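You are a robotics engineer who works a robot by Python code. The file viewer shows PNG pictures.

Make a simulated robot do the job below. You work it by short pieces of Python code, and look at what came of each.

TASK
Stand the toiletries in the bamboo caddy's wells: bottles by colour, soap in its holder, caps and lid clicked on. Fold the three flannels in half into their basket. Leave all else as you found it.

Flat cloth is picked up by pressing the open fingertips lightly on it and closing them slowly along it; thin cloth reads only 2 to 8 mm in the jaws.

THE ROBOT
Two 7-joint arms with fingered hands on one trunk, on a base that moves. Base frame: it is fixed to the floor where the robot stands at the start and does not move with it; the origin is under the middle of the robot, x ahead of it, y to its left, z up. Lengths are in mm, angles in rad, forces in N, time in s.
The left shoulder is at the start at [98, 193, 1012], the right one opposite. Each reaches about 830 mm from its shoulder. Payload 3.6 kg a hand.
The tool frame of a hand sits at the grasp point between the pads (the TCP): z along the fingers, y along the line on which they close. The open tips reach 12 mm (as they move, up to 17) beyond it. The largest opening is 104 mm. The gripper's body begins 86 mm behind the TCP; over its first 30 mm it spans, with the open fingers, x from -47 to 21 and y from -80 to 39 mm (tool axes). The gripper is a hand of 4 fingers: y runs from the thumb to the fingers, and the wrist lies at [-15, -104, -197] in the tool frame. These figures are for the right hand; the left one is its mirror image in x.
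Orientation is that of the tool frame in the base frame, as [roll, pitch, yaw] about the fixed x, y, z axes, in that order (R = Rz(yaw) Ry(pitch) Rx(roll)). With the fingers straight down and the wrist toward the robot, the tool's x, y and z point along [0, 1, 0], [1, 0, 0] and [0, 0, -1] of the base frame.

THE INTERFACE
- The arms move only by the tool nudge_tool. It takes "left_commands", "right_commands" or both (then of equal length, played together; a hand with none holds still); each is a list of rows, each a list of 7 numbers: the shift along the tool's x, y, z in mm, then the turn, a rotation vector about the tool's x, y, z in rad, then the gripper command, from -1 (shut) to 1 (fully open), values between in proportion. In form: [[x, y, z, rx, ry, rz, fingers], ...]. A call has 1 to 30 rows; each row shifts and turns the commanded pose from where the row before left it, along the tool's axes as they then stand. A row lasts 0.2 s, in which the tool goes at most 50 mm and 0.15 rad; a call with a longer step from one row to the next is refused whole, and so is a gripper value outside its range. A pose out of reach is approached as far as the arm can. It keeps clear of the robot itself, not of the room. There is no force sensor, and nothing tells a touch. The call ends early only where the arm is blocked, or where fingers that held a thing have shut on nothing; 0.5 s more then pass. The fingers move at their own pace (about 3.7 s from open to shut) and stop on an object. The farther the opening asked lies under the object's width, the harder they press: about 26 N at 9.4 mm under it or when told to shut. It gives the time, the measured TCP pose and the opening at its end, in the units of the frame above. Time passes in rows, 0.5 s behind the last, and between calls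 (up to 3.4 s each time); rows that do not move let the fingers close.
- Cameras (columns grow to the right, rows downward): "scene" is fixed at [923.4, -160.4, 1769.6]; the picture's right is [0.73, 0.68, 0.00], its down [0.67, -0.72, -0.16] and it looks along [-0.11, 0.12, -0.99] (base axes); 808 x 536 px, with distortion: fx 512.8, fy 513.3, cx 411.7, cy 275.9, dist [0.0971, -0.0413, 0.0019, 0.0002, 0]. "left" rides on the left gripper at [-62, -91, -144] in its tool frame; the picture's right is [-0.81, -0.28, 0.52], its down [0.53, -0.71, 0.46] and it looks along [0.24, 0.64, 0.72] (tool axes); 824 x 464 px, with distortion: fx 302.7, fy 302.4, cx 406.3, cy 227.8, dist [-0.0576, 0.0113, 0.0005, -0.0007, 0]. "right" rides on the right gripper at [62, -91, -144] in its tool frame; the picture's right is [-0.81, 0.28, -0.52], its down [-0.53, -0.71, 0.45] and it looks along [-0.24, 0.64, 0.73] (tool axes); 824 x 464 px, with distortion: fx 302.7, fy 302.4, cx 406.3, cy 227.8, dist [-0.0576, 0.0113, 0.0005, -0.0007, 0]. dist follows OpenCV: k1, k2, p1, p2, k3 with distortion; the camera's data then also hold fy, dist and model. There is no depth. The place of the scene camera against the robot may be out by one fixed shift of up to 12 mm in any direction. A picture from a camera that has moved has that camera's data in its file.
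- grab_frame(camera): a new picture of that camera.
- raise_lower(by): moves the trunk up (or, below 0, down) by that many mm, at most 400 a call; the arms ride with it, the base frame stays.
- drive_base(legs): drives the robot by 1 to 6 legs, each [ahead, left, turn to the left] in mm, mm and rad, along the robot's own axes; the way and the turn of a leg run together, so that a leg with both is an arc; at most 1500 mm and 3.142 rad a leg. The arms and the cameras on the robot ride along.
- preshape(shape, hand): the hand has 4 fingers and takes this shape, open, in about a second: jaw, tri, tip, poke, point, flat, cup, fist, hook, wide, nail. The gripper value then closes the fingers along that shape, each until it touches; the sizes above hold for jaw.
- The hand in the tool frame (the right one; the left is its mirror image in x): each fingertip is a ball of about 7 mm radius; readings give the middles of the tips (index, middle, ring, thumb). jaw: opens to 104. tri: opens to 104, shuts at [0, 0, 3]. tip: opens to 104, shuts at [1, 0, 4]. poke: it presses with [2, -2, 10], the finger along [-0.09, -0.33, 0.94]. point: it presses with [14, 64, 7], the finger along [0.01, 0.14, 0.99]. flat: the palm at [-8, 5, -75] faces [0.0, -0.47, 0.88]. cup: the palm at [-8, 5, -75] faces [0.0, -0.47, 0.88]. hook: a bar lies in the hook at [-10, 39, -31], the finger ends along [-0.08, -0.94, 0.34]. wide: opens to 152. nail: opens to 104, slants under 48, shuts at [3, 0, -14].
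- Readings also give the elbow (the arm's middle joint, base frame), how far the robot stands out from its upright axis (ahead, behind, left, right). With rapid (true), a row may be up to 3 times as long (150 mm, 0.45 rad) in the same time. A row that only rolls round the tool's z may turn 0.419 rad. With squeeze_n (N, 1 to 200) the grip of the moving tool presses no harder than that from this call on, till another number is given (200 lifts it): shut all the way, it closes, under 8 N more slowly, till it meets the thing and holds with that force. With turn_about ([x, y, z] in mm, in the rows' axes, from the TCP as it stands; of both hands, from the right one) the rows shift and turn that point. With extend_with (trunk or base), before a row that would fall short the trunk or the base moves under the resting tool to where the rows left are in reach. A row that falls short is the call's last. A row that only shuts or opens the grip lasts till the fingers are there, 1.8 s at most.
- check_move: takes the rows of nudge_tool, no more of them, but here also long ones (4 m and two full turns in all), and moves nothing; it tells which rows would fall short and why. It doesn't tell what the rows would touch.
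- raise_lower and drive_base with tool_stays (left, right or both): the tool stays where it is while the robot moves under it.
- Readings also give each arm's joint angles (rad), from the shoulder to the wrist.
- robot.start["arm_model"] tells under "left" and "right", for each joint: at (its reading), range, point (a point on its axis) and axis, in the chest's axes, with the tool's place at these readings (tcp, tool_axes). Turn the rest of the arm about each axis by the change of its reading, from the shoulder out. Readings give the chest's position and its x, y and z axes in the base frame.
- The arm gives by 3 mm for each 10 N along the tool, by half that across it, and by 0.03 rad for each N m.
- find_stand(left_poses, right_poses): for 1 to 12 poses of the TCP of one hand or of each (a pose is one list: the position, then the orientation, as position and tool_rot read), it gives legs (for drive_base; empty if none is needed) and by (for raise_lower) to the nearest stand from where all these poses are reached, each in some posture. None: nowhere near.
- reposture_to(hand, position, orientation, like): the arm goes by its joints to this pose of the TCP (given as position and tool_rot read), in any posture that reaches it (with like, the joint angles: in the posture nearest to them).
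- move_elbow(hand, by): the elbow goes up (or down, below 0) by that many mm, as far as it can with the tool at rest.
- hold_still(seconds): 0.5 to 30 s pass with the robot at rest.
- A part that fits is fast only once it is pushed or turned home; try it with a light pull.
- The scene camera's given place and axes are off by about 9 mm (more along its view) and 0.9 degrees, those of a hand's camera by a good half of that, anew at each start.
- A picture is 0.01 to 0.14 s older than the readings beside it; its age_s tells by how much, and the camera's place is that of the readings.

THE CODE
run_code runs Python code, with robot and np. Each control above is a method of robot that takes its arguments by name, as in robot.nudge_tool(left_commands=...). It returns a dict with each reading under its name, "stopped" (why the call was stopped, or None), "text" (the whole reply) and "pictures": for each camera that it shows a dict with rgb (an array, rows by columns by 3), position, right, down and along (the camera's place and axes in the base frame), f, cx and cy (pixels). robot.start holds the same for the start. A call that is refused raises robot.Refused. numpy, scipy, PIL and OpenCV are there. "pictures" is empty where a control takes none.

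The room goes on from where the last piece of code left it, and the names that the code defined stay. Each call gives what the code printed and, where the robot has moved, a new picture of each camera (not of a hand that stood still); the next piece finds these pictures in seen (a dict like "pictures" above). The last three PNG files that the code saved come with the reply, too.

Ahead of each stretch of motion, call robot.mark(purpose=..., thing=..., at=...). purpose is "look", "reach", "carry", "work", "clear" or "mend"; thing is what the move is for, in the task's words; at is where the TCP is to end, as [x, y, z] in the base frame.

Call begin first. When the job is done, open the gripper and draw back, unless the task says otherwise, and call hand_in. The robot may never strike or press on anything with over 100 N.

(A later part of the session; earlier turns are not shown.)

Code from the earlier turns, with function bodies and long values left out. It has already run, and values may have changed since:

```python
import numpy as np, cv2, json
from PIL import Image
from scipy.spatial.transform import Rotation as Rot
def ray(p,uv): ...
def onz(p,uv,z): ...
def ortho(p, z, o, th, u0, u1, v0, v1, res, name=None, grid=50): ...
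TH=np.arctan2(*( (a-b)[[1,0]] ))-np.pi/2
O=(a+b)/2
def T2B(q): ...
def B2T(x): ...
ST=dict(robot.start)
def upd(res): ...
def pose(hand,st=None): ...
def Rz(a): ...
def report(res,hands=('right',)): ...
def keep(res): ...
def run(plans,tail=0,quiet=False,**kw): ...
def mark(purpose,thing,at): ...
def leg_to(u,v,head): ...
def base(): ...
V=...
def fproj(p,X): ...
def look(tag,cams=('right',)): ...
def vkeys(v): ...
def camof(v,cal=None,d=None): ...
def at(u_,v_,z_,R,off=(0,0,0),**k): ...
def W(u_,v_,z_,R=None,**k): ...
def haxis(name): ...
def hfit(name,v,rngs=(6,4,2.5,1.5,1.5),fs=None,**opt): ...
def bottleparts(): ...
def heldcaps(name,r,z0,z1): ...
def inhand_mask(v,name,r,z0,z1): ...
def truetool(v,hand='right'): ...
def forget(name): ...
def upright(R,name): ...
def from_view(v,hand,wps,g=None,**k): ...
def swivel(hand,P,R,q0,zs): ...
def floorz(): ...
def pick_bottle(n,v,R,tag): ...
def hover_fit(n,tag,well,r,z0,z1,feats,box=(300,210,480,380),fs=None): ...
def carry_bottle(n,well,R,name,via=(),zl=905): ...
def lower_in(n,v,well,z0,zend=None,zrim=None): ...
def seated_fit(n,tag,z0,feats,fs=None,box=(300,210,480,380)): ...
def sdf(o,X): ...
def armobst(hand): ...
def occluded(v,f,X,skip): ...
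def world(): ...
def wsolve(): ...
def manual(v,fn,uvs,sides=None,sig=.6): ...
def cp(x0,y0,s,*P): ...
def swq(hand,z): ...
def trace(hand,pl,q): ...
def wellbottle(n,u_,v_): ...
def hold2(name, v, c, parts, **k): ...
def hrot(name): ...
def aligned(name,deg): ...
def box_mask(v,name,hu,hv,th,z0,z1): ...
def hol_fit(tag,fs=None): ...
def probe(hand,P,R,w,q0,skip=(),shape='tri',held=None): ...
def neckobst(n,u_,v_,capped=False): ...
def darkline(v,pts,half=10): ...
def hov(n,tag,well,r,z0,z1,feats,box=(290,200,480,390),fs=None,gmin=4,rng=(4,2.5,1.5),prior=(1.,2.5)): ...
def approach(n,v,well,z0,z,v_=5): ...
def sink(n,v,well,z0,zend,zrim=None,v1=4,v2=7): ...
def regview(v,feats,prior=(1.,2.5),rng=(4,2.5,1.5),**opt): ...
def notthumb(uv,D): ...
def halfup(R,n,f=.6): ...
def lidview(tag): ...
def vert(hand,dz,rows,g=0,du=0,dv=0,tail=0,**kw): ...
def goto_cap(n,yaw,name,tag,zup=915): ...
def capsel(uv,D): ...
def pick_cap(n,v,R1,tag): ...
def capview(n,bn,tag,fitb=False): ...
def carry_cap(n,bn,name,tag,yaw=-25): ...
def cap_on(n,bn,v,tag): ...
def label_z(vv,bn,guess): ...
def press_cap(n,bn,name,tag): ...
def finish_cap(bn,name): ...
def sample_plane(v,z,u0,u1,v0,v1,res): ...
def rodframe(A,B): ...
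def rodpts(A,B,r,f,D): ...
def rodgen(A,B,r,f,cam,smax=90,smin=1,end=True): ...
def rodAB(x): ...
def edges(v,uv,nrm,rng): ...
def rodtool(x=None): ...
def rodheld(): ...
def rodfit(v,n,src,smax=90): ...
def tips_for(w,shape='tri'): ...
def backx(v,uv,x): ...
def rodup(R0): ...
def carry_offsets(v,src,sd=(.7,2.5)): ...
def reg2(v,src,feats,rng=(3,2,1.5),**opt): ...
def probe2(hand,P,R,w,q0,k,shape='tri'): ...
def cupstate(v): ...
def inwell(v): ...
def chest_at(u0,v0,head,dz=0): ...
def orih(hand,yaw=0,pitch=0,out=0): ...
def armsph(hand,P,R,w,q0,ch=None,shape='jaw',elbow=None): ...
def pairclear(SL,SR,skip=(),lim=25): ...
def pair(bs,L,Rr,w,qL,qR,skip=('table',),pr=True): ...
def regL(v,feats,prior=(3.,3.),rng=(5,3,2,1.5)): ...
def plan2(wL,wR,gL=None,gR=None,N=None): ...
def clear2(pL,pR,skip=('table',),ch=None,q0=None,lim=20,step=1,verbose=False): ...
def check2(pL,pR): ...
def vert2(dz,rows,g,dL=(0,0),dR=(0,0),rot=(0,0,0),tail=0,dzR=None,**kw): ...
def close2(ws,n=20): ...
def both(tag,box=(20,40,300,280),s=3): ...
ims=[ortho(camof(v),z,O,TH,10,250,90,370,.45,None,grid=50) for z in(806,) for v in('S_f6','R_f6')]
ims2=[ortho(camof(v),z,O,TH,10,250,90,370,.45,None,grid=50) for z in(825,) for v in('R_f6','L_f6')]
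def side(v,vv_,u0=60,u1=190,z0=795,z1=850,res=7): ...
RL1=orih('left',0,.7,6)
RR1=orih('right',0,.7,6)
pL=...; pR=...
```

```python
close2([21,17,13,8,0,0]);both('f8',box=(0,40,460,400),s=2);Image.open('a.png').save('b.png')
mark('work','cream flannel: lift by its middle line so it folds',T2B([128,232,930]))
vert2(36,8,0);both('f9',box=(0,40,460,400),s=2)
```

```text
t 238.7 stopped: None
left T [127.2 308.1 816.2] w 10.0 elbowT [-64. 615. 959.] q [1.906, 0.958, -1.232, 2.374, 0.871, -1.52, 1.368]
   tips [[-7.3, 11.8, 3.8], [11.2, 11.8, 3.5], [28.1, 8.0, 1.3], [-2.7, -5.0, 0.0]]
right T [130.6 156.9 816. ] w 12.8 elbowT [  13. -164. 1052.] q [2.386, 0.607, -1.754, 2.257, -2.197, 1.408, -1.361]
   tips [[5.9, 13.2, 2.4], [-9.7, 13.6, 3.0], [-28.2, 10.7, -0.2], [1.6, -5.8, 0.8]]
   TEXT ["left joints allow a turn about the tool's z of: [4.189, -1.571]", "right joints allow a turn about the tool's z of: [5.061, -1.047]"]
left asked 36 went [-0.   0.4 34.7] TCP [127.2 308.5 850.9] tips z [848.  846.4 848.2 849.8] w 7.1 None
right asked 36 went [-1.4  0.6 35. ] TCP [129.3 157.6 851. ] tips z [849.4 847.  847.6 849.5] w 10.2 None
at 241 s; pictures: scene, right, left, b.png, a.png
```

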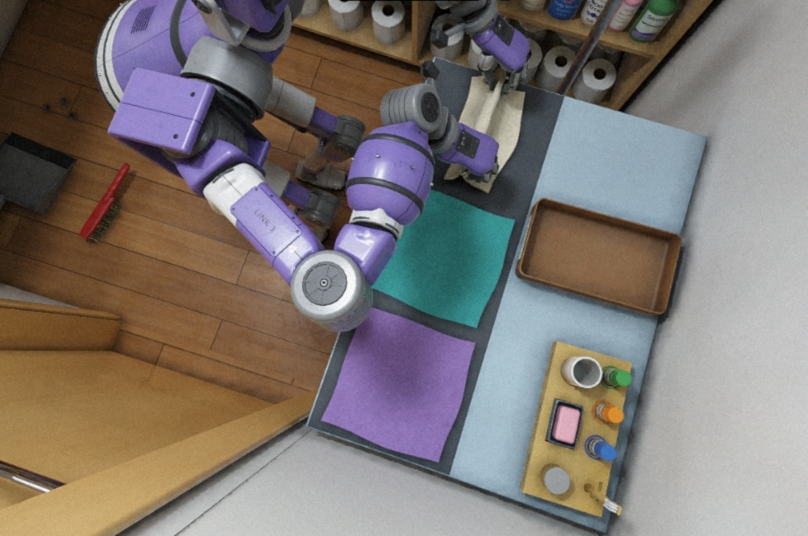

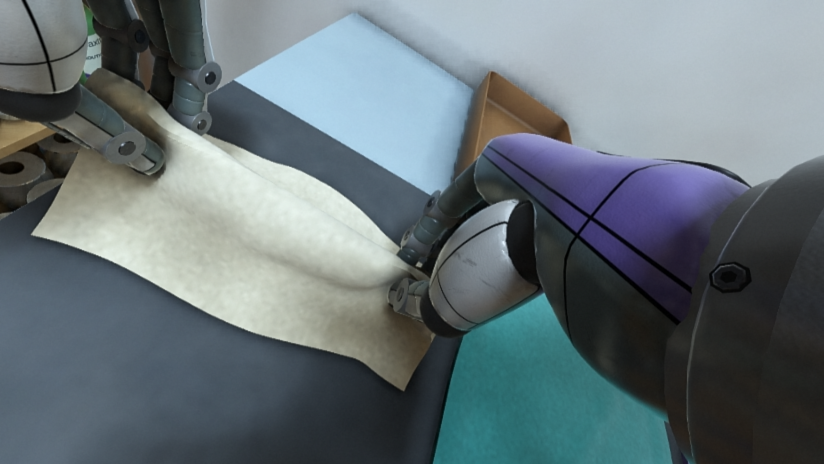

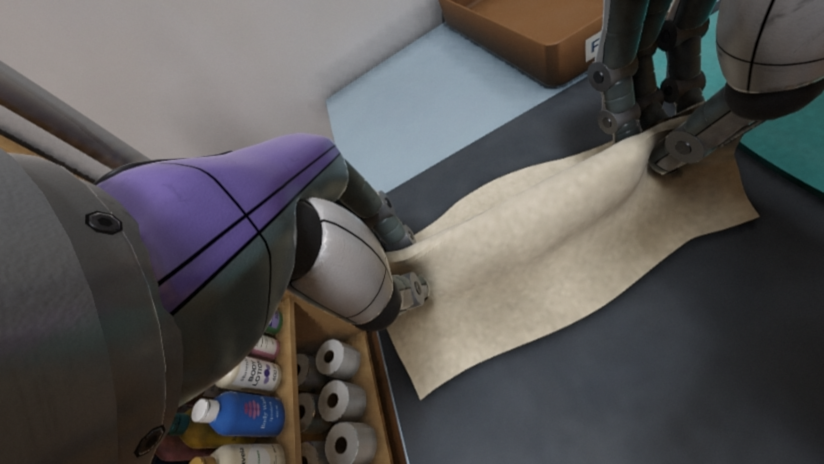

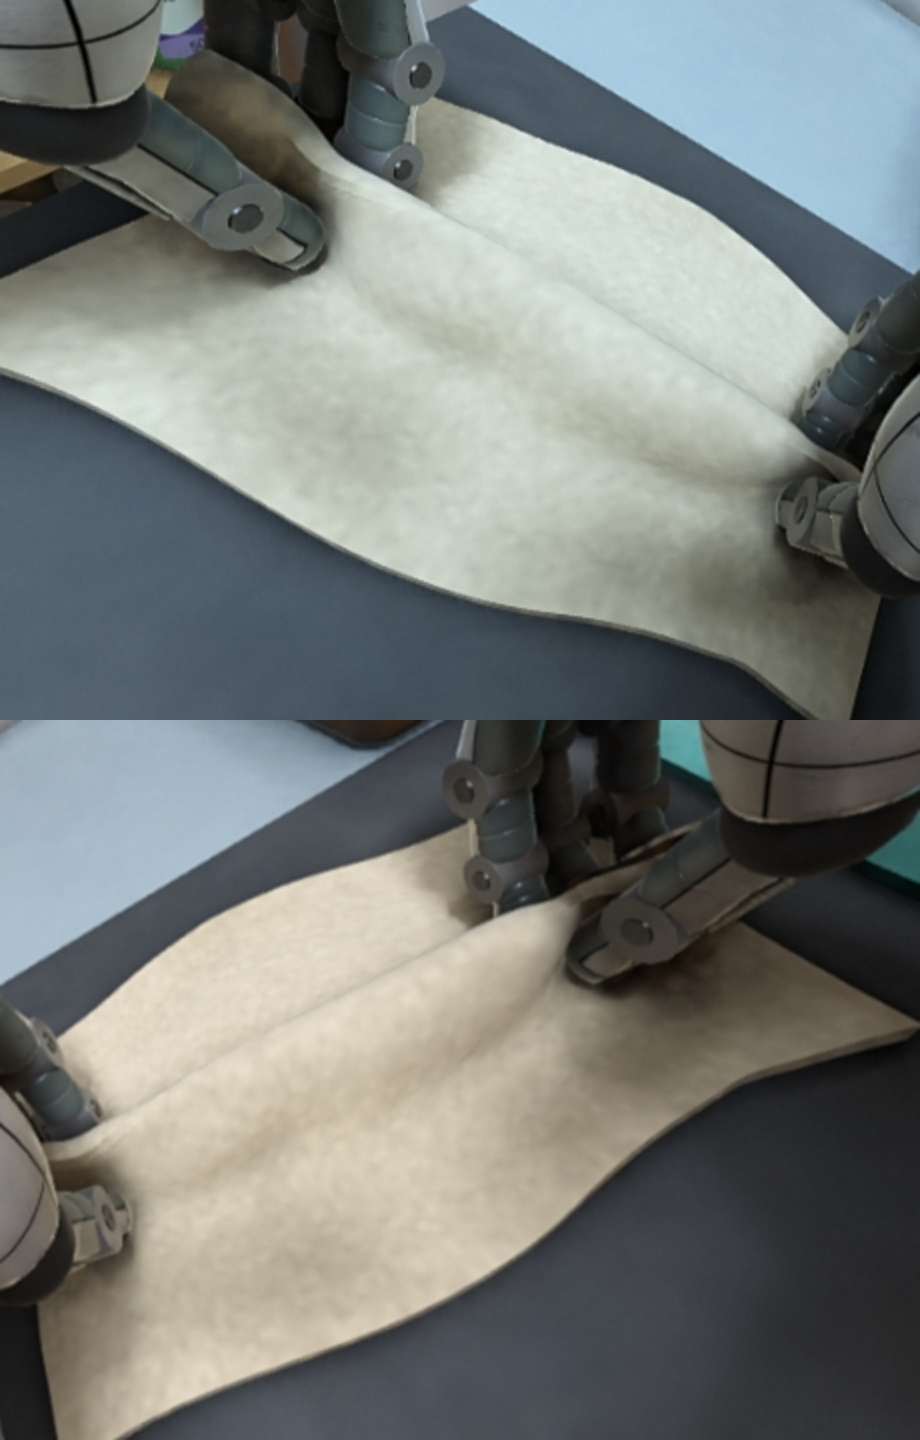

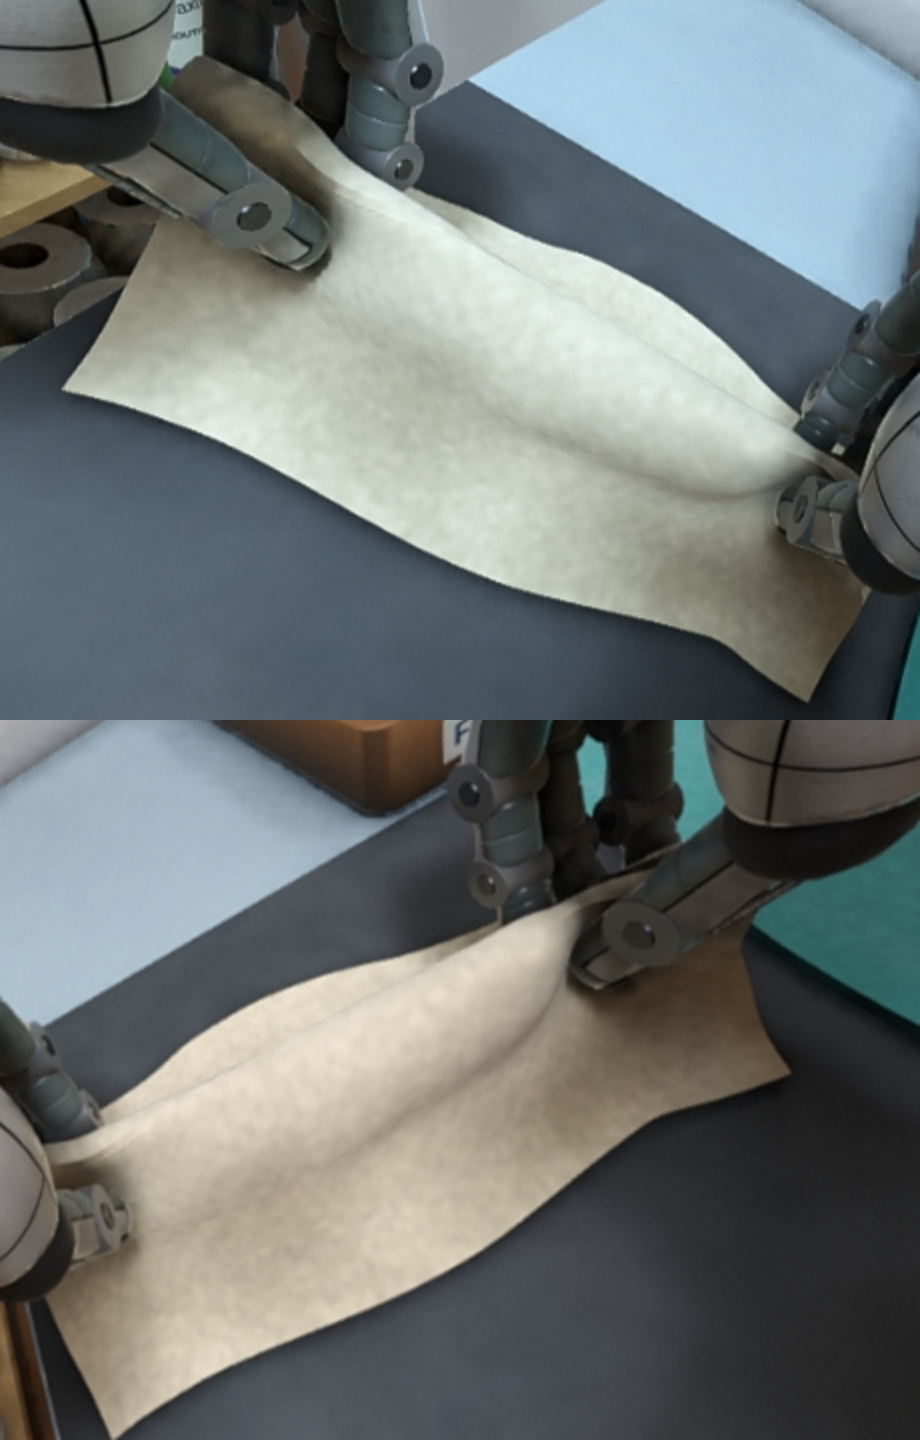

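```python
vert2(80,8,0,tail=2);both('f10',box=(0,40,460,400),s=2)
vkeys('S_f10');ortho(camof('S_f10'),890,O,TH,40,220,90,370,.3,'b.png',grid=50)
```

```text
left asked 80 went [-0.3 -0.4 79.3] TCP [126.9 308.1 930.2] tips z [927.3 925.6 927.5 929.1] w 7.3 None
right asked 80 went [-0.1  0.2 79.9] TCP [129.1 157.8 930.9] tips z [929.3 926.9 927.5 929.4] w 10.2 None
at 244 s; pictures: scene, right, left, a.png, b.png
```

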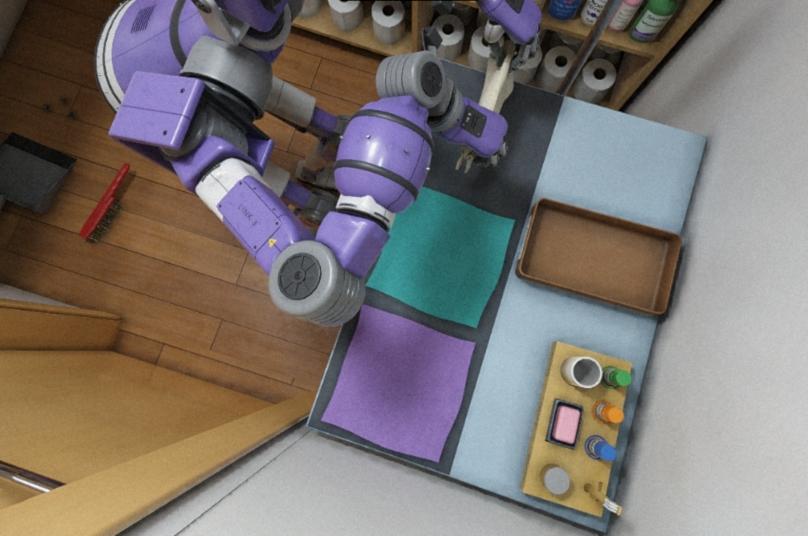

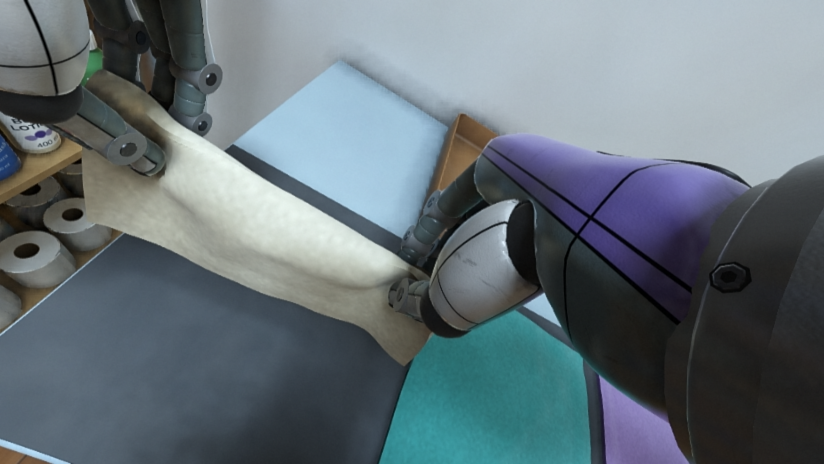

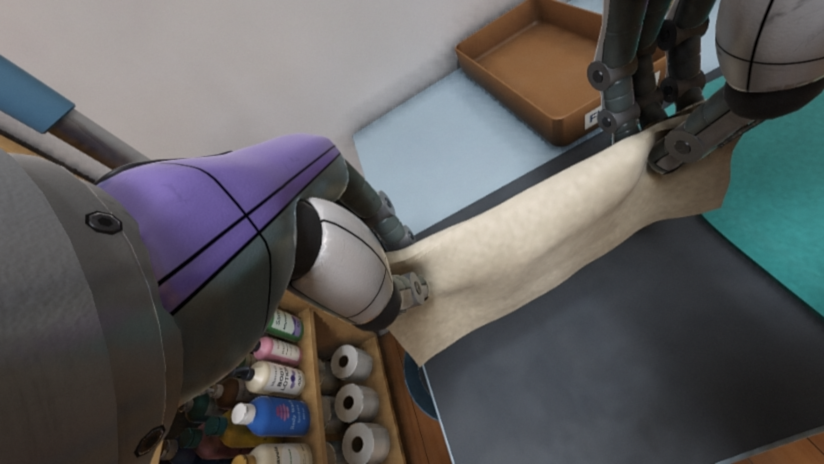

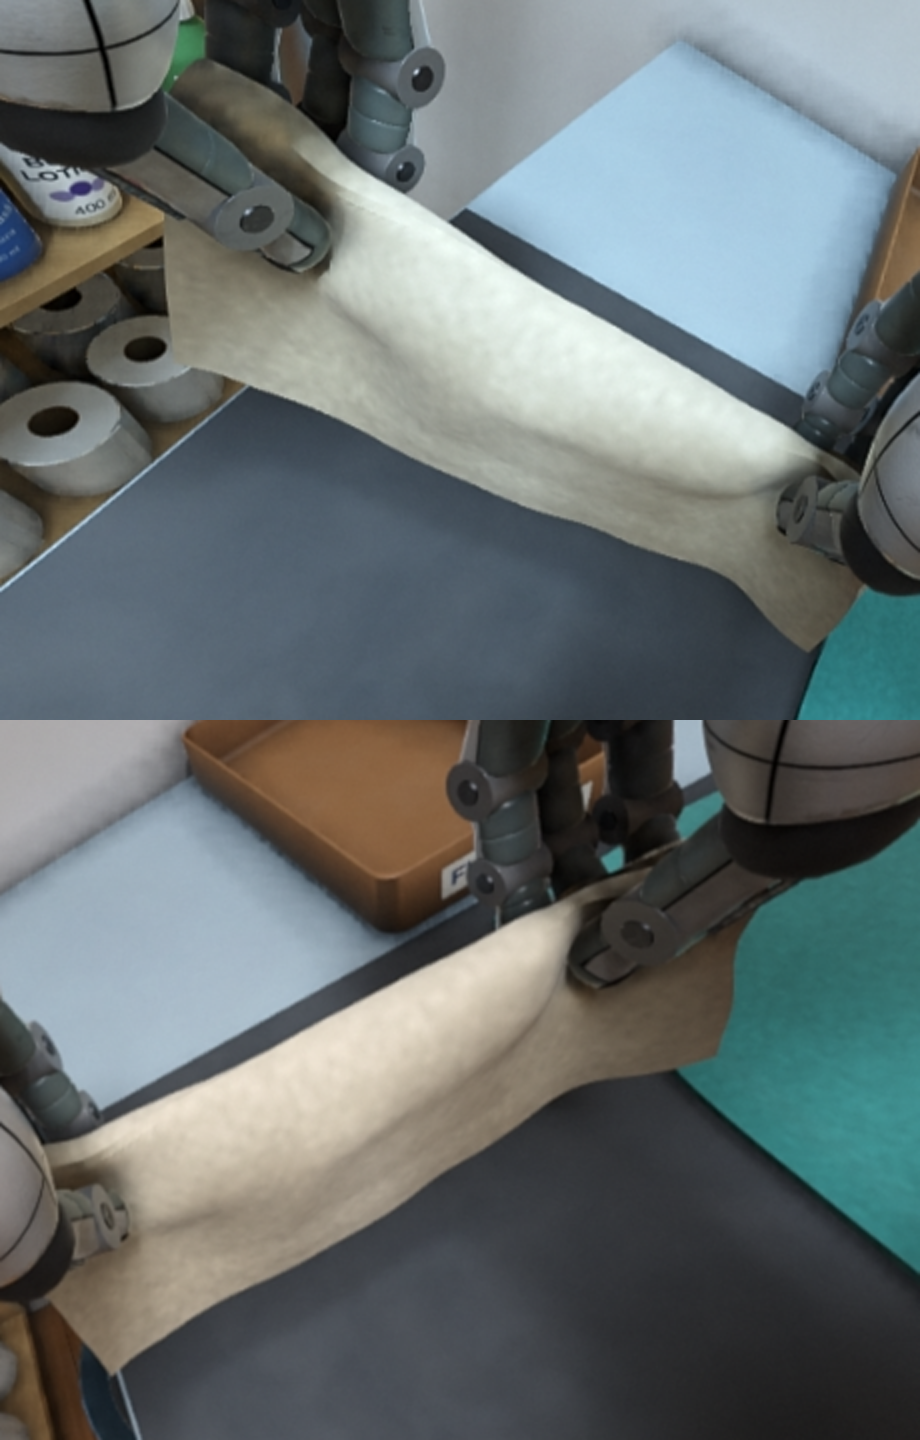

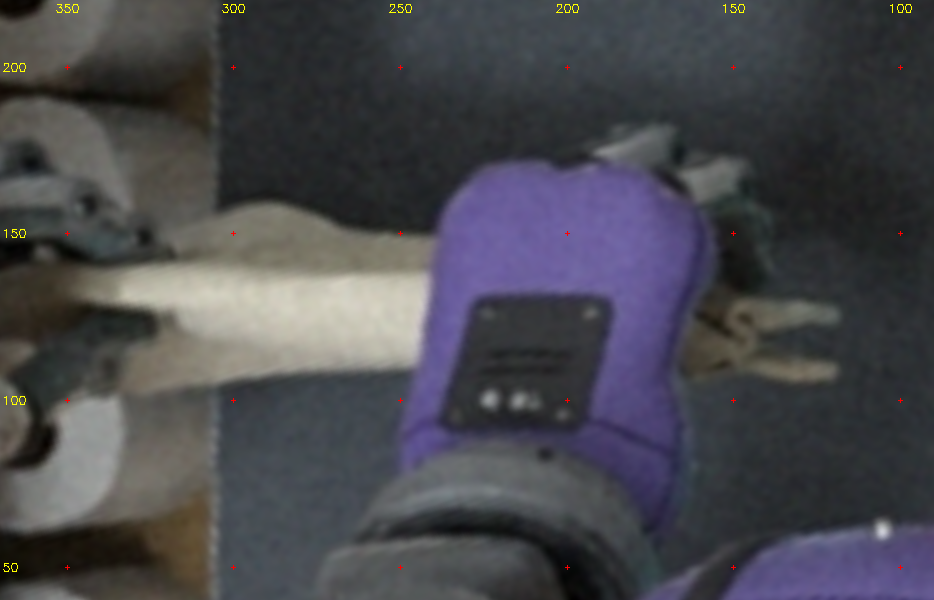

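```python
for v in('R_f10','L_f10'): vkeys(v)
def triT(obs):
    A=np.zeros((3,3));b_=np.zeros(3)
    for v,uv in obs:
        cam=camof(v);d=ray(cam,np.array(uv,float));d/=np.linalg.norm(d);M=np.eye(3)-np.outer(d,d);A+=M;b_+=M@cam['position']
    X=np.linalg.solve(A,b_);return B2T(X).round(1),[(fproj(camof(v),X)[0]-uv).round(1) for v,uv in obs]
print(triT([('R_f10',(86.5,221.5)),('L_f10',(420,367))]),triT([('R_f10',(404,366)),('L_f10',(722,208))]))
print('crest left end',triT([('R_f10',(103,70)),('S_f10',(510,22))]))
def duo(cu_,cv_,z,phi,yl,pl_,ol,yr,pr_,or_,hs,**k):
    d=np.array([-np.sin(np.radians(phi)),np.cos(np.radians(phi))])*hs;ca=(0,3.5,3)
    return at(cu_+d[0],cv_+d[1],z,orih('left',yl,pl_,ol),ca,**k),at(cu_-d[0],cv_-d[1],z,orih('right',yr,pr_,or_),ca,**k)
def duopath(keys,N=None,n=6,smooth=True,g=0):
    """keys: rows of (u,v,z,phi,yl,pl,ol,yr,pr,or,hs); the hands keep their distance"""
    from scipy.interpolate import PchipInterpolator
    K=np.array(keys,float);wt=np.array([1,1,1,2.2,2,2,2,2,2,2,1.])
    s=np.r_[0,np.cumsum(np.max(np.abs(np.diff(K,axis=0))*wt,1).clip(1)*.5+.5*np.linalg.norm(np.diff(K[:,:3],axis=0),axis=1))]
    f=PchipInterpolator(s,K);t=np.linspace(0,1,N+1);e=.2
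    vel=np.minimum(1,np.minimum(np.linspace(0,1,400),np.linspace(1,0,400))/e+.15);cs=np.cumsum(vel);cs=(cs-cs[0])/(cs[-1]-cs[0]);Ks=f(np.interp(t,np.linspace(0,1,400),cs)*s[-1])
    out=[]
    for i,h in enumerate(('left','right')):
        ws=[duo(*k)[i] for k in Ks];P_=np.array([w['p'] for w in ws]);R_=np.array([w['R'] for w in ws])
        p0,R0=pose(h);dp=p0-P_[0];dr=Rot.from_matrix(R0@R_[0].T).as_rotvec()
        a=np.clip(1-np.arange(N+1)/max(2,N*.5),0,1)
        P_=P_+a[:,None]*dp;R_=np.array([Rot.from_rotvec(dr*x).as_matrix()@r for x,r in zip(a,R_)])
        out.append((P_,R_,np.full(N+1,float(g))))
    st=max(np.linalg.norm(np.diff(o[0],axis=0),axis=1).max() for o in out);an=max((Rot.from_matrix(o[1][:-1]).inv()*Rot.from_matrix(o[1][1:])).magnitude().max() for o in out)
    print('largest step',st.round(1),an.round(3));return out
def duonow():
    ps=[B2T(pose(h)[0]+pose(h)[1]@[0,3.5,3]) for h in('left','right')];c=(ps[0]+ps[1])/2;d=ps[0]-ps[1]
    return c,np.degrees(np.arctan2(-d[0],d[1])),np.linalg.norm(d[:2])/2
c0,ph0,hs0=duonow();print(c0,ph0,hs0)
K1=[[*c0,ph0,0,.7,6,0,.7,6,hs0],[175,160,925,-35,-33,9,3,-33,-8,8,hs0],[228,105,922,-88,-84,12,0,-84,-12,8,hs0]]
pL,pR=duopath(K1,N=16);qa,qb=clear2(pL,pR,verbose=True);check2(pL,pR)
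for bs in[(-192,184,0),(-192,160,0)]:
  for v_,z in[(105,922),(100,890),(45,835),(20,860)]:
    L_,R_=duo(392,v_,z,-88,-84,12,0,-84,-12,8,hs0);pair(bs,(B2T(L_['p']),L_['R']),(B2T(R_['p']),R_['R']),8,qa,qb)
```

```text
(array([ 99.6, 337.4, 872. ]), [array([ 0.1, -0.1]), array([0.1, 0.1])]) (array([106.7, 123. , 869. ]), [array([-0.2,  0.6]), array([-0.5, -0.5])])
crest left end (array([124.7, 335.5, 971.6]), [array([-42.6, -26. ]), array([0.2, 9.4])])
[131.55 232.93 927.61] 0.8504561559007046 74.8914171648287
largest step 19.8 0.127
0 [127. 308. 930.] [ 2.16  0.89 -1.06  2.29  1.21 -1.7   1.31] [ -43.  603. 1013.] | [129. 158. 931.] [ 2.6   0.61 -1.57  2.18 -1.85  1.49 -1.5 ] [  -5. -165. 1113.]
1 [131. 304. 930.] [ 2.15  0.88 -1.07  2.28  1.19 -1.69  1.28] [ -41.  601. 1012.] | [129. 154. 931.] [ 2.6   0.62 -1.57  2.18 -1.84  1.5  -1.49] [  -6. -167. 1113.]
2 [140. 296. 930.] [ 2.15  0.86 -1.08  2.26  1.17 -1.65  1.23] [ -37.  596. 1011.] | [129. 146. 931.] [ 2.6   0.63 -1.57  2.18 -1.83  1.52 -1.47] [  -8. -171. 1113.]
3 [152. 283. 929.] [ 2.14  0.84 -1.09  2.22  1.15 -1.59  1.15] [ -31.  590. 1008.] | [129. 135. 930.] [ 2.61  0.65 -1.57  2.17 -1.8   1.55 -1.42] [ -11. -175. 1113.]
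4 [166. 270. 929.] [ 2.13  0.81 -1.1   2.17  1.13 -1.52  1.06] [ -25.  584. 1004.] | [129. 124. 930.] [ 2.61  0.66 -1.58  2.17 -1.77  1.58 -1.36] [ -13. -179. 1113.]
5 [180. 256. 928.] [ 2.12  0.78 -1.1   2.11  1.12 -1.45  0.95] [ -19.  577. 1001.] | [129. 115. 929.] [ 2.62  0.67 -1.58  2.16 -1.75  1.62 -1.3 ] [ -15. -181. 1114.]
6 [195. 243. 928.] [ 2.1   0.75 -1.1   2.05  1.13 -1.38  0.83] [-13. 569. 998.] | [129. 108. 929.] [ 2.62  0.68 -1.59  2.15 -1.73  1.65 -1.22] [ -16. -182. 1114.]
7 [209. 229. 928.] [ 2.1   0.71 -1.11  1.97  1.16 -1.31  0.7 ] [ -6. 560. 995.] | [129. 102. 929.] [ 2.62  0.67 -1.59  2.14 -1.7   1.69 -1.14] [ -15. -180. 1116.]
8 [223. 216. 927.] [ 2.09  0.67 -1.1   1.88  1.21 -1.25  0.55] [  1. 550. 992.] | [130.  98. 928.] [ 2.63  0.66 -1.6   2.12 -1.68  1.73 -1.05] [ -14. -177. 1118.]
9 [236. 201. 927.] [ 2.08  0.62 -1.1   1.78  1.27 -1.2   0.39] [  9. 536. 989.] | [130.  95. 928.] [ 2.63  0.64 -1.61  2.1  -1.65  1.76 -0.95] [ -11. -172. 1119.]
10 [250. 187. 926.] [ 2.08  0.56 -1.09  1.66  1.35 -1.16  0.21] [ 18. 521. 987.] | [132.  94. 927.] [ 2.64  0.62 -1.62  2.07 -1.63  1.8  -0.85] [  -8. -166. 1121.]
11 [262. 172. 926.] [ 2.08  0.49 -1.07  1.53  1.44 -1.15  0.01] [ 27. 501. 985.] | [134.  93. 927.] [ 2.64  0.59 -1.62  2.03 -1.6   1.83 -0.75] [  -4. -158. 1123.]
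12 [274. 156. 925.] [ 2.08  0.41 -1.05  1.39  1.52 -1.17 -0.2 ] [ 36. 478. 985.] | [137.  95. 927.] [ 2.64  0.56 -1.63  1.99 -1.56  1.86 -0.64] [  -0. -149. 1125.]
13 [285. 140. 925.] [ 2.09  0.32 -1.02  1.21  1.61 -1.21 -0.42] [ 45. 449. 988.] | [141.  97. 926.] [ 2.63  0.52 -1.64  1.94 -1.53  1.89 -0.53] [   5. -139. 1126.]
14 [294. 126. 925.] [ 2.11  0.21 -1.    1.01  1.67 -1.27 -0.63] [ 51. 418. 995.] | [146. 101. 926.] [ 2.63  0.48 -1.65  1.88 -1.5   1.91 -0.43] [  10. -128. 1127.]
15 [300. 116. 924.] [ 2.14  0.13 -0.98  0.85  1.71 -1.33 -0.78] [  54.  394. 1005.] | [150. 104. 926.] [ 2.63  0.45 -1.66  1.84 -1.48  1.93 -0.37] [  13. -119. 1127.]
16 [302. 112. 924.] [ 2.16  0.09 -0.97  0.75  1.73 -1.36 -0.86] [  55.  380. 1011.] | [152. 105. 926.] [ 2.63  0.44 -1.66  1.81 -1.47  1.94 -0.33] [  15. -115. 1127.]
rows 16 clear {'LR': (7.1, 0)} ikerr [0. 0.] 
  qL [ 2.16  0.09 -0.97  0.75  1.73 -1.36 -0.86] [  55.  380. 1011.] qR [ 2.63  0.44 -1.66  1.81 -1.47  1.94 -0.33] [  15. -115. 1127.]
every row is in reach
left 
(-192, 184, 0) 
   L [466. 112. 924.] [ 2.15  0.1  -0.97  0.78  1.73 -1.35 -0.85] 0.0 [ 221.  383. 1009.] 
   R [316. 105. 926.] [ 2.63  0.44 -1.66  1.82 -1.46  1.94 -0.33] 0.0 [ 181. -115. 1127.] 
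    {'LR': (46.2, 62, 18), 'Lmop': 3.7}
(-192, 184, 0) 
   L [466. 107. 892.] [ 2.09  0.1  -0.99  0.81  1.71 -1.31 -0.86] 0.0 [220. 384. 990.] 
   R [316. 100. 894.] [ 2.58  0.46 -1.7   1.87 -1.51  1.89 -0.3 ] 0.0 [ 184. -122. 1112.] 
    {'LR': (46.6, 62, 18), 'Lmop': 3.2}
(-192, 184, 0) 
   L [466.  52. 837.] [ 2.04 -0.05 -1.02  0.66  1.68 -1.2  -0.93] 0.0 [216. 337. 973.] 
   R [316.  45. 839.] [ 2.5   0.63 -1.78  1.99 -1.65  1.81 -0.33] 0.0 [ 169. -170. 1082.] 
    {'LR': (45.6, 62, 18), 'Lbasket': -20.8, 'Rbasket': -21.3}
(-192, 184, 0) 
   L [466.  27. 862.] [ 2.12 -0.15 -1.01  0.52  1.69 -1.21 -0.95] 0.0 [213. 306. 997.] 
   R [316.  20. 864.] [ 2.55  0.71 -1.76  2.01 -1.63  1.84 -0.4 ] 0.0 [ 153. -190. 1091.] 
    {'LR': (44.0, 62, 18), 'Lbasket': 4.2, 'Rbasket': 3.7}
(-192, 160, 0) 
   L [466. 112. 924.] [ 2.14  0.16 -0.96  0.83  1.74 -1.37 -0.85] 0.0 [ 220.  378. 1005.] 
   R [316. 105. 926.] [ 2.62  0.37 -1.66  1.77 -1.45  1.94 -0.3 ] 0.0 [ 187. -118. 1129.] 
    {'LR': (45.3, 62, 18), 'Lmop': 8.5}
(-192, 160, 0) 
   L [466. 107. 892.] [ 2.08  0.16 -0.98  0.86  1.72 -1.33 -0.87] 0.0 [219. 379. 986.] 
   R [316. 100. 894.] [ 2.57  0.39 -1.69  1.82 -1.5   1.89 -0.27] 0.0 [ 192. -124. 1113.] 
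    {'LR': (45.6, 62, 18), 'Lmop': 8.1}
(-192, 160, 0) 
   L [466.  52. 837.] [ 2.02  0.03 -1.02  0.75  1.68 -1.21 -0.92] 0.0 [217. 337. 966.] 
   R [316.  45. 839.] [ 2.49  0.56 -1.77  1.96 -1.63  1.81 -0.29] 0.0 [ 180. -173. 1083.] 
    {'LR': (46.1, 62, 18), 'Lbasket': -20.8, 'Rbasket': -21.3}
(-192, 160, 0) 
   L [466.  27. 862.] [ 2.09 -0.05 -1.02  0.65  1.69 -1.22 -0.91] 0.0 [218. 311. 987.] 
   R [316.  20. 864.] [ 2.54  0.63 -1.75  1.98 -1.61  1.84 -0.36] 0.0 [ 165. -195. 1093.] 
    {'LR': (46.1, 62, 18), 'Lbasket': 4.2, 'Rbasket': 3.7}
at 244 s; pictures: scene
```

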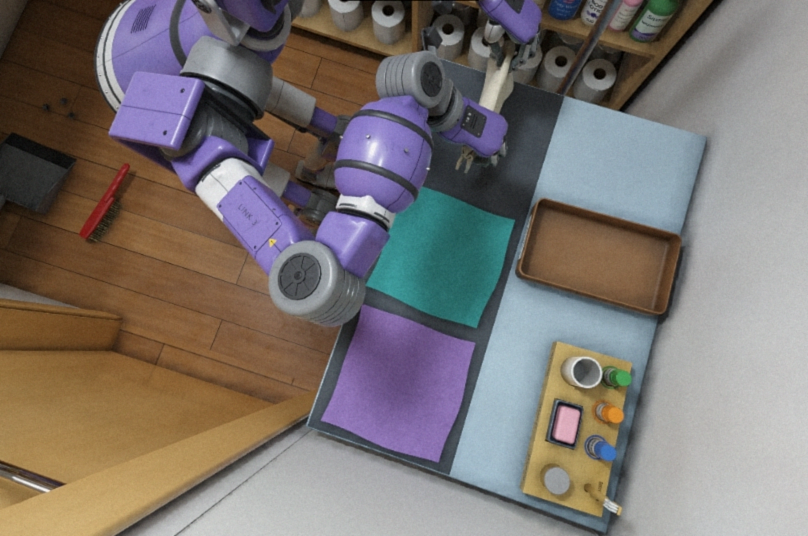

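```python
for v in('R_u1','R_u2','L_f1','L_f2','S_u1','L_f10'): vkeys(v)
# the pole: planes through its image line in several views
lines=[('R_u1',(193,20),(193,230)),('R_u2',(183,20),(192,220)),('L_f1',(200,402),(400,402)),('S_u1',(565,88),(613,5)),('L_f2',(10,85),(130,168)),('L_f10',(70,125),(135,165))]
from scipy.optimize import least_squares
def res_(x):
    o=[]
    for v,a,b_ in lines:
        cam=camof(v);n=np.cross(ray(cam,np.array(a,float)),ray(cam,np.array(b_,float)));n/=np.linalg.norm(n)
        for z in(800,1100): o.append((T2B([x[0]+x[2]*(z-1000)/1000,x[1]+x[3]*(z-1000)/1000,z])-cam['position'])@n)
    return o
s_=least_squares(res_,[275,455,0,0],loss='soft_l1',f_scale=4);print(s_.x.round(),np.round(s_.fun))
for bs in[(-192,184,0),(-192,150,0),(-192,150,-6)]:
  for v_,z in[(165,890),(-32,890),(70,830)]:
    L_,R_=duo(395,v_,z,-88,-84,15,0,-84,-8,10,hs0);pair(bs,(B2T(L_['p']),L_['R']),(B2T(R_['p']),R_['R']),8,qa,qb,skip=('table','basket'))
```

```text
[274. 459.   4.  14.] [  0.   0.  -1.  -5.   3.  -4.  -3.  -2. -12.  13.   0.  -0.]
(-192, 184, 0) 
   L [469. 172. 892.] [ 2.04  0.26 -0.93  0.91  1.77 -1.35 -0.92] 0.0 [213. 435. 974.] 
   R [319. 165. 893.] [ 2.58  0.21 -1.71  1.72 -1.5   1.93 -0.2 ] 0.0 [ 202.  -47. 1118.] 
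    {'LR': (42.4, 62, 18), 'Lback': 23.6, 'Lmop': -28.2}
(-192, 184, 0) 
   L [469. -25. 892.] [ 2.24 -0.34 -0.95  0.19  1.74 -1.18 -1.07] 9.3 [ 194.  249. 1034.] 
   R [319. -32. 893.] [ 2.63  0.82 -1.78  2.04 -1.68  1.9  -0.5 ] 0.0 [ 126. -218. 1100.] 
    {'LR': (38.3, 62, 18)}
(-192, 184, 0) 
   L [469.  77. 832.] [ 1.99  0.04 -0.99  0.75  1.7  -1.19 -0.96] 0.0 [216. 366. 956.] 
   R [319.  70. 833.] [ 2.5   0.51 -1.81  1.96 -1.67  1.84 -0.23] 0.0 [ 187. -136. 1084.] 
    {'LR': (45.2, 62, 18), 'Lback': 23.6, 'Lmop': 20.9}
(-192, 150, 0) 
   L [469. 172. 892.] [ 2.03  0.33 -0.91  0.93  1.79 -1.39 -0.95] 0.0 [209. 421. 972.] 
   R [319. 165. 893.] [ 2.57  0.11 -1.7   1.62 -1.49  1.93 -0.2 ] 0.0 [ 204.  -48. 1117.] 
    {'LR': (39.2, 62, 18), 'Lback': 23.6, 'Lmop': -17.9}
(-192, 150, 0) 
   L [469. -25. 892.] [ 2.2  -0.24 -0.96  0.33  1.74 -1.22 -1.03] 0.0 [ 206.  246. 1023.] 
   R [319. -32. 893.] [ 2.61  0.72 -1.76  2.01 -1.64  1.91 -0.42] 0.0 [ 145. -227. 1105.] 
    {'LR': (39.8, 62, 18), 'Lback': 23.6}
(-192, 150, 0) 
   L [469.  77. 832.] [ 1.96  0.14 -0.98  0.84  1.72 -1.22 -0.96] 0.0 [214. 360. 949.] 
   R [319.  70. 833.] [ 2.49  0.4  -1.79  1.9  -1.64  1.85 -0.19] 0.0 [ 199. -138. 1085.] 
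    {'LR': (44.2, 62, 18), 'Lback': 23.6}
(-192, 150, -6) 
   L [469. 172. 892.] [ 1.97  0.52 -0.88  1.1   1.8  -1.37 -0.88] 0.0 [218. 435. 961.] 
   R [319. 165. 893.] [ 2.57 -0.04 -1.69  1.5  -1.51  1.91 -0.27] 0.0 [ 184.  -43. 1116.] 
    {'LR': (44.2, 62, 18), 'Lback': 23.6, 'Lmop': -28.3}
(-192, 150, -6) 
   L [469. -25. 892.] [ 2.09  0.05 -0.99  0.76  1.68 -1.19 -0.8 ] 0.0 [237. 289. 989.] 
   R [319. -32. 893.] [ 2.6   0.56 -1.75  1.92 -1.64  1.87 -0.46] 0.0 [ 133. -221. 1111.] 
    {'LR': (49.9, 18, 18), 'Lback': 23.6}
(-192, 150, -6) 
   L [469.  77. 832.] [ 1.91  0.33 -0.95  1.04  1.71 -1.2  -0.86] 0.0 [228. 378. 936.] 
   R [319.  70. 833.] [ 2.48  0.25 -1.78  1.79 -1.65  1.82 -0.25] 0.0 [ 182. -134. 1086.] 
    {'LR': (49.9, 18, 18), 'Lback': 23.6, 'Lmop': 4.0}
at 244 s; pictures: none, as the robot has not moved
```

```python
BS=(-197,150,-3)
def pre(key,bs):
    """the key pose as it stands now, so that it is reached after driving to bs"""
    b0,h0=base();dh=h0-bs[2];k=list(key);xy=b0+Rz(np.radians(dh))[:2,:2]@(np.array(k[:2])-bs[:2]);k[0],k[1]=xy
    for i in(3,4,7): k[i]+=dh
    return k
KB=[396,-30,925,-88,-84,15,0,-84,-8,10,hs0];k2=pre(KB,BS);print(np.round(k2))
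K1=[[*c0,ph0,0,.7,6,0,.7,6,hs0],[180,130,926,-35,-33,10,3,-33,-7,9,hs0],k2]
pL,pR=duopath(K1,N=16);qa,qb=clear2(pL,pR);check2(pL,pR)
```

```text
[243.  35. 925. -85. -81.  15.   0. -81.  -8.  10.  75.]
largest step 26.1 0.128
rows 16 clear {'LR': (7.1, 0)} ikerr [0. 0.] 
  qL [ 2.23 -0.14 -0.94  0.43  1.7  -1.26 -0.94] [  47.  310. 1033.] qR [ 2.63  0.62 -1.68  1.9  -1.61  1.96 -0.5 ] [  -8. -168. 1117.]
every row is in reach
left
at 244 s; pictures: scene
```

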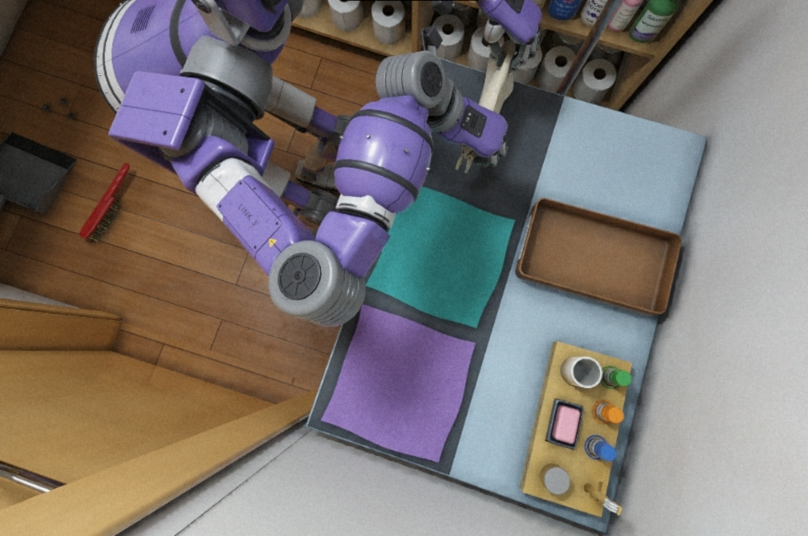

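```python
mark('carry','cream flannel',T2B([321,60,835]))
run({'left':pL,'right':pR})
ok=ST['left_grip_width']>3 and ST['right_grip_width']>3
if ok:
    res=upd(robot.drive_base(legs=[leg_to(*BS)]));keep(res);report(res,('left','right'));print(base(),duonow())
look('f11',('left','right','scene'));vkeys('S_f11')
```

```text
left rows 16 err [-0.45  0.48  1.61] [-0.25 -0.16  0.22]
right rows 16 err [ 0.2  -0.35 -0.61] [-0.18  0.06  0.08]
t 247.5 stopped: None
left T [316.8  46.4 928.6] w 6.0 elbowT [  49.  318. 1033.] q [2.238, -0.106, -1.031, 0.475, 1.798, -1.232, -0.922]
   tips [[-5.8, 12.8, 4.0], [10.4, 8.2, 3.0], [27.9, 4.9, 0.2], [-4.5, -4.3, 0.8]]
right T [167.9  31.2 927.8] w 7.7 elbowT [ -12. -166. 1129.] q [2.686, 0.614, -1.752, 1.899, -1.578, 1.911, -0.503]
   tips [[5.1, 11.6, 3.7], [-11.4, 12.9, 4.2], [-27.5, 7.7, 0.0], [-2.4, -5.8, 0.8]]
   TEXT ["left joints allow a turn about the tool's z of: [0.0, -0.873]", "right joints allow a turn about the tool's z of: [3.84, -2.094]"]
t 249.4 stopped: None
left T [471.6 -23.  928.2] w 6.0 elbowT [ 219.  263. 1033.] q [2.238, -0.106, -1.031, 0.476, 1.796, -1.23, -0.92]
   tips [[-5.8, 12.8, 4.0], [9.7, 7.2, 3.0], [27.9, 4.9, 0.2], [-4.5, -4.3, 0.8]]
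right T [322.2 -30.3 927.5] w 7.1 elbowT [ 131. -217. 1129.] q [2.684, 0.616, -1.752, 1.899, -1.578, 1.911, -0.504]
   tips [[5.1, 11.6, 3.7], [-11.4, 12.9, 4.2], [-28.3, 8.1, 1.3], [-3.9, -5.9, 1.7]]
(array([-193.5,  145.6]), np.float64(-2.88)) (array([397.58, -30.23, 925.17]), np.float64(-87.64281944257073), np.float64(74.53096330349112))
at 250 s; pictures: scene, right, left
```

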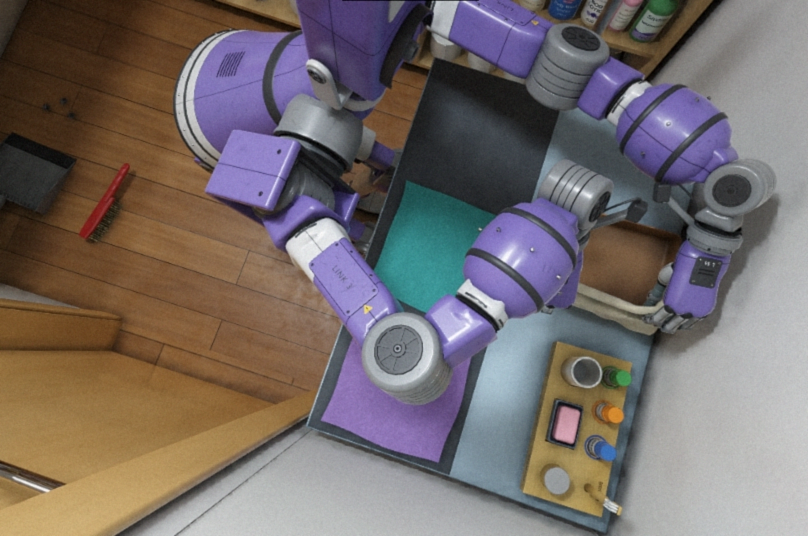

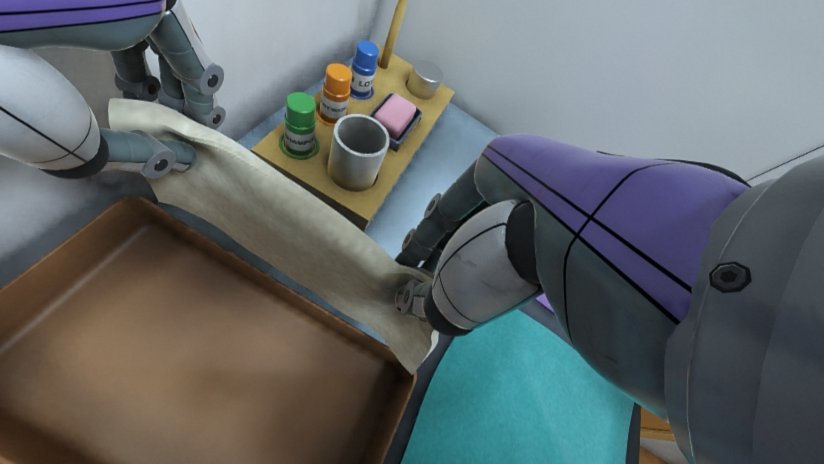

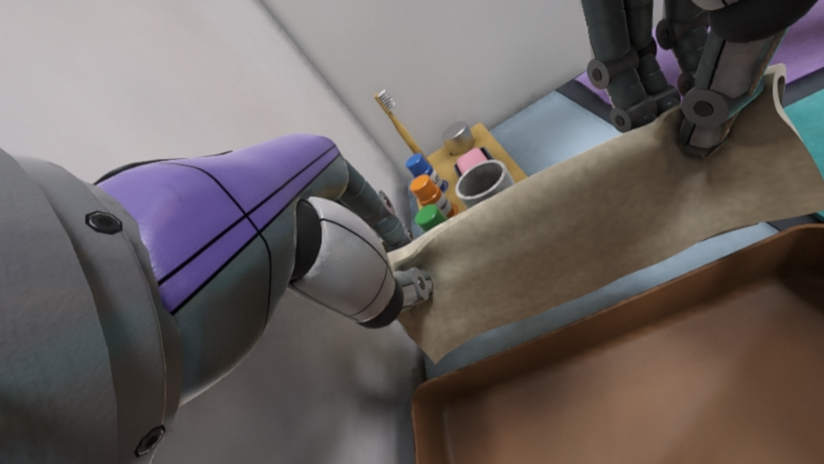

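```python
regL('R_f11',['cad','bas','Kb','Kl','wgR'],prior=(1.5,2.5));regL('L_f11',['bas','Kb','Kl'],prior=(1.5,2.5))
print(triT([('R_f11',(158.5,201.5)),('L_f11',(436.5,364))]))
print('near corner on u=289',B2T(camof('R_f11')['position']),[B2T(onz(camof('R_f11'),np.array([413,374.]),z)).round() for z in(850,860,870)])
def sideu(v,vv_,u0=260,u1=540,z0=820,z1=990,res=3):
    return side(v,vv_,u0,u1,z0,z1,res)
def side(v,vv_,u0=60,u1=190,z0=795,z1=850,res=7,st=20):
    cam=camof(v);Ug,Zg=np.meshgrid(np.arange(u0,u1,1/res),np.arange(z1,z0,-1/res));X=np.stack([Ug.ravel(),np.full(Ug.size,vv_),Zg.ravel()],1)
    uv=fproj(cam,T2B(X)).astype(np.float32).reshape(*Ug.shape,2);im=cv2.remap(V[v][1]['rgb'],uv[...,0],uv[...,1],cv2.INTER_CUBIC).copy()
    for u_ in range(u0,u1,st):
        for z in range(800,z1,st): cv2.circle(im,(int((u_-u0)*res),int((z1-z)*res)),2,(255,0,0),-1)
        cv2.putText(im,str(u_),(int((u_-u0)*res),12),0,.4,(255,0,0),1)
    for z in range(800,z1,st): cv2.putText(im,str(z),(0,int((z1-z)*res)-3),0,.4,(255,0,0),1)
    return im
Image.fromarray(np.concatenate([sideu('R_f11',-26),sideu('L_f11',-26)],0)).save('a.png')
ortho(camof('S_f11'),900,O,TH,300,540,-110,60,.25,'b.png',grid=50)
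```

```text
R_f11 told-fit [ 0.27 -0.07 -0.25] [np.float64(0.3), np.float64(-1.4), np.float64(-0.0), np.float64(0.2), np.float64(0.6), np.float64(-4.2)]
L_f11 told-fit [ 0.33  1.33 -0.85] [np.float64(0.9), np.float64(-1.1), np.float64(0.8), np.float64(1.9), np.float64(2.7), np.float64(-0.8)]
(array([492. ,  -6.2, 869.4]), [array([0.5, 0.9]), array([-1. , -0.3])])
near corner on u=289 [ 346.01   41.37 1085.53] [array([274.,  -5., 850.]), array([277.,  -3., 860.]), array([280.,  -1., 870.])]
at 250 s; pictures: a.png, b.png
```

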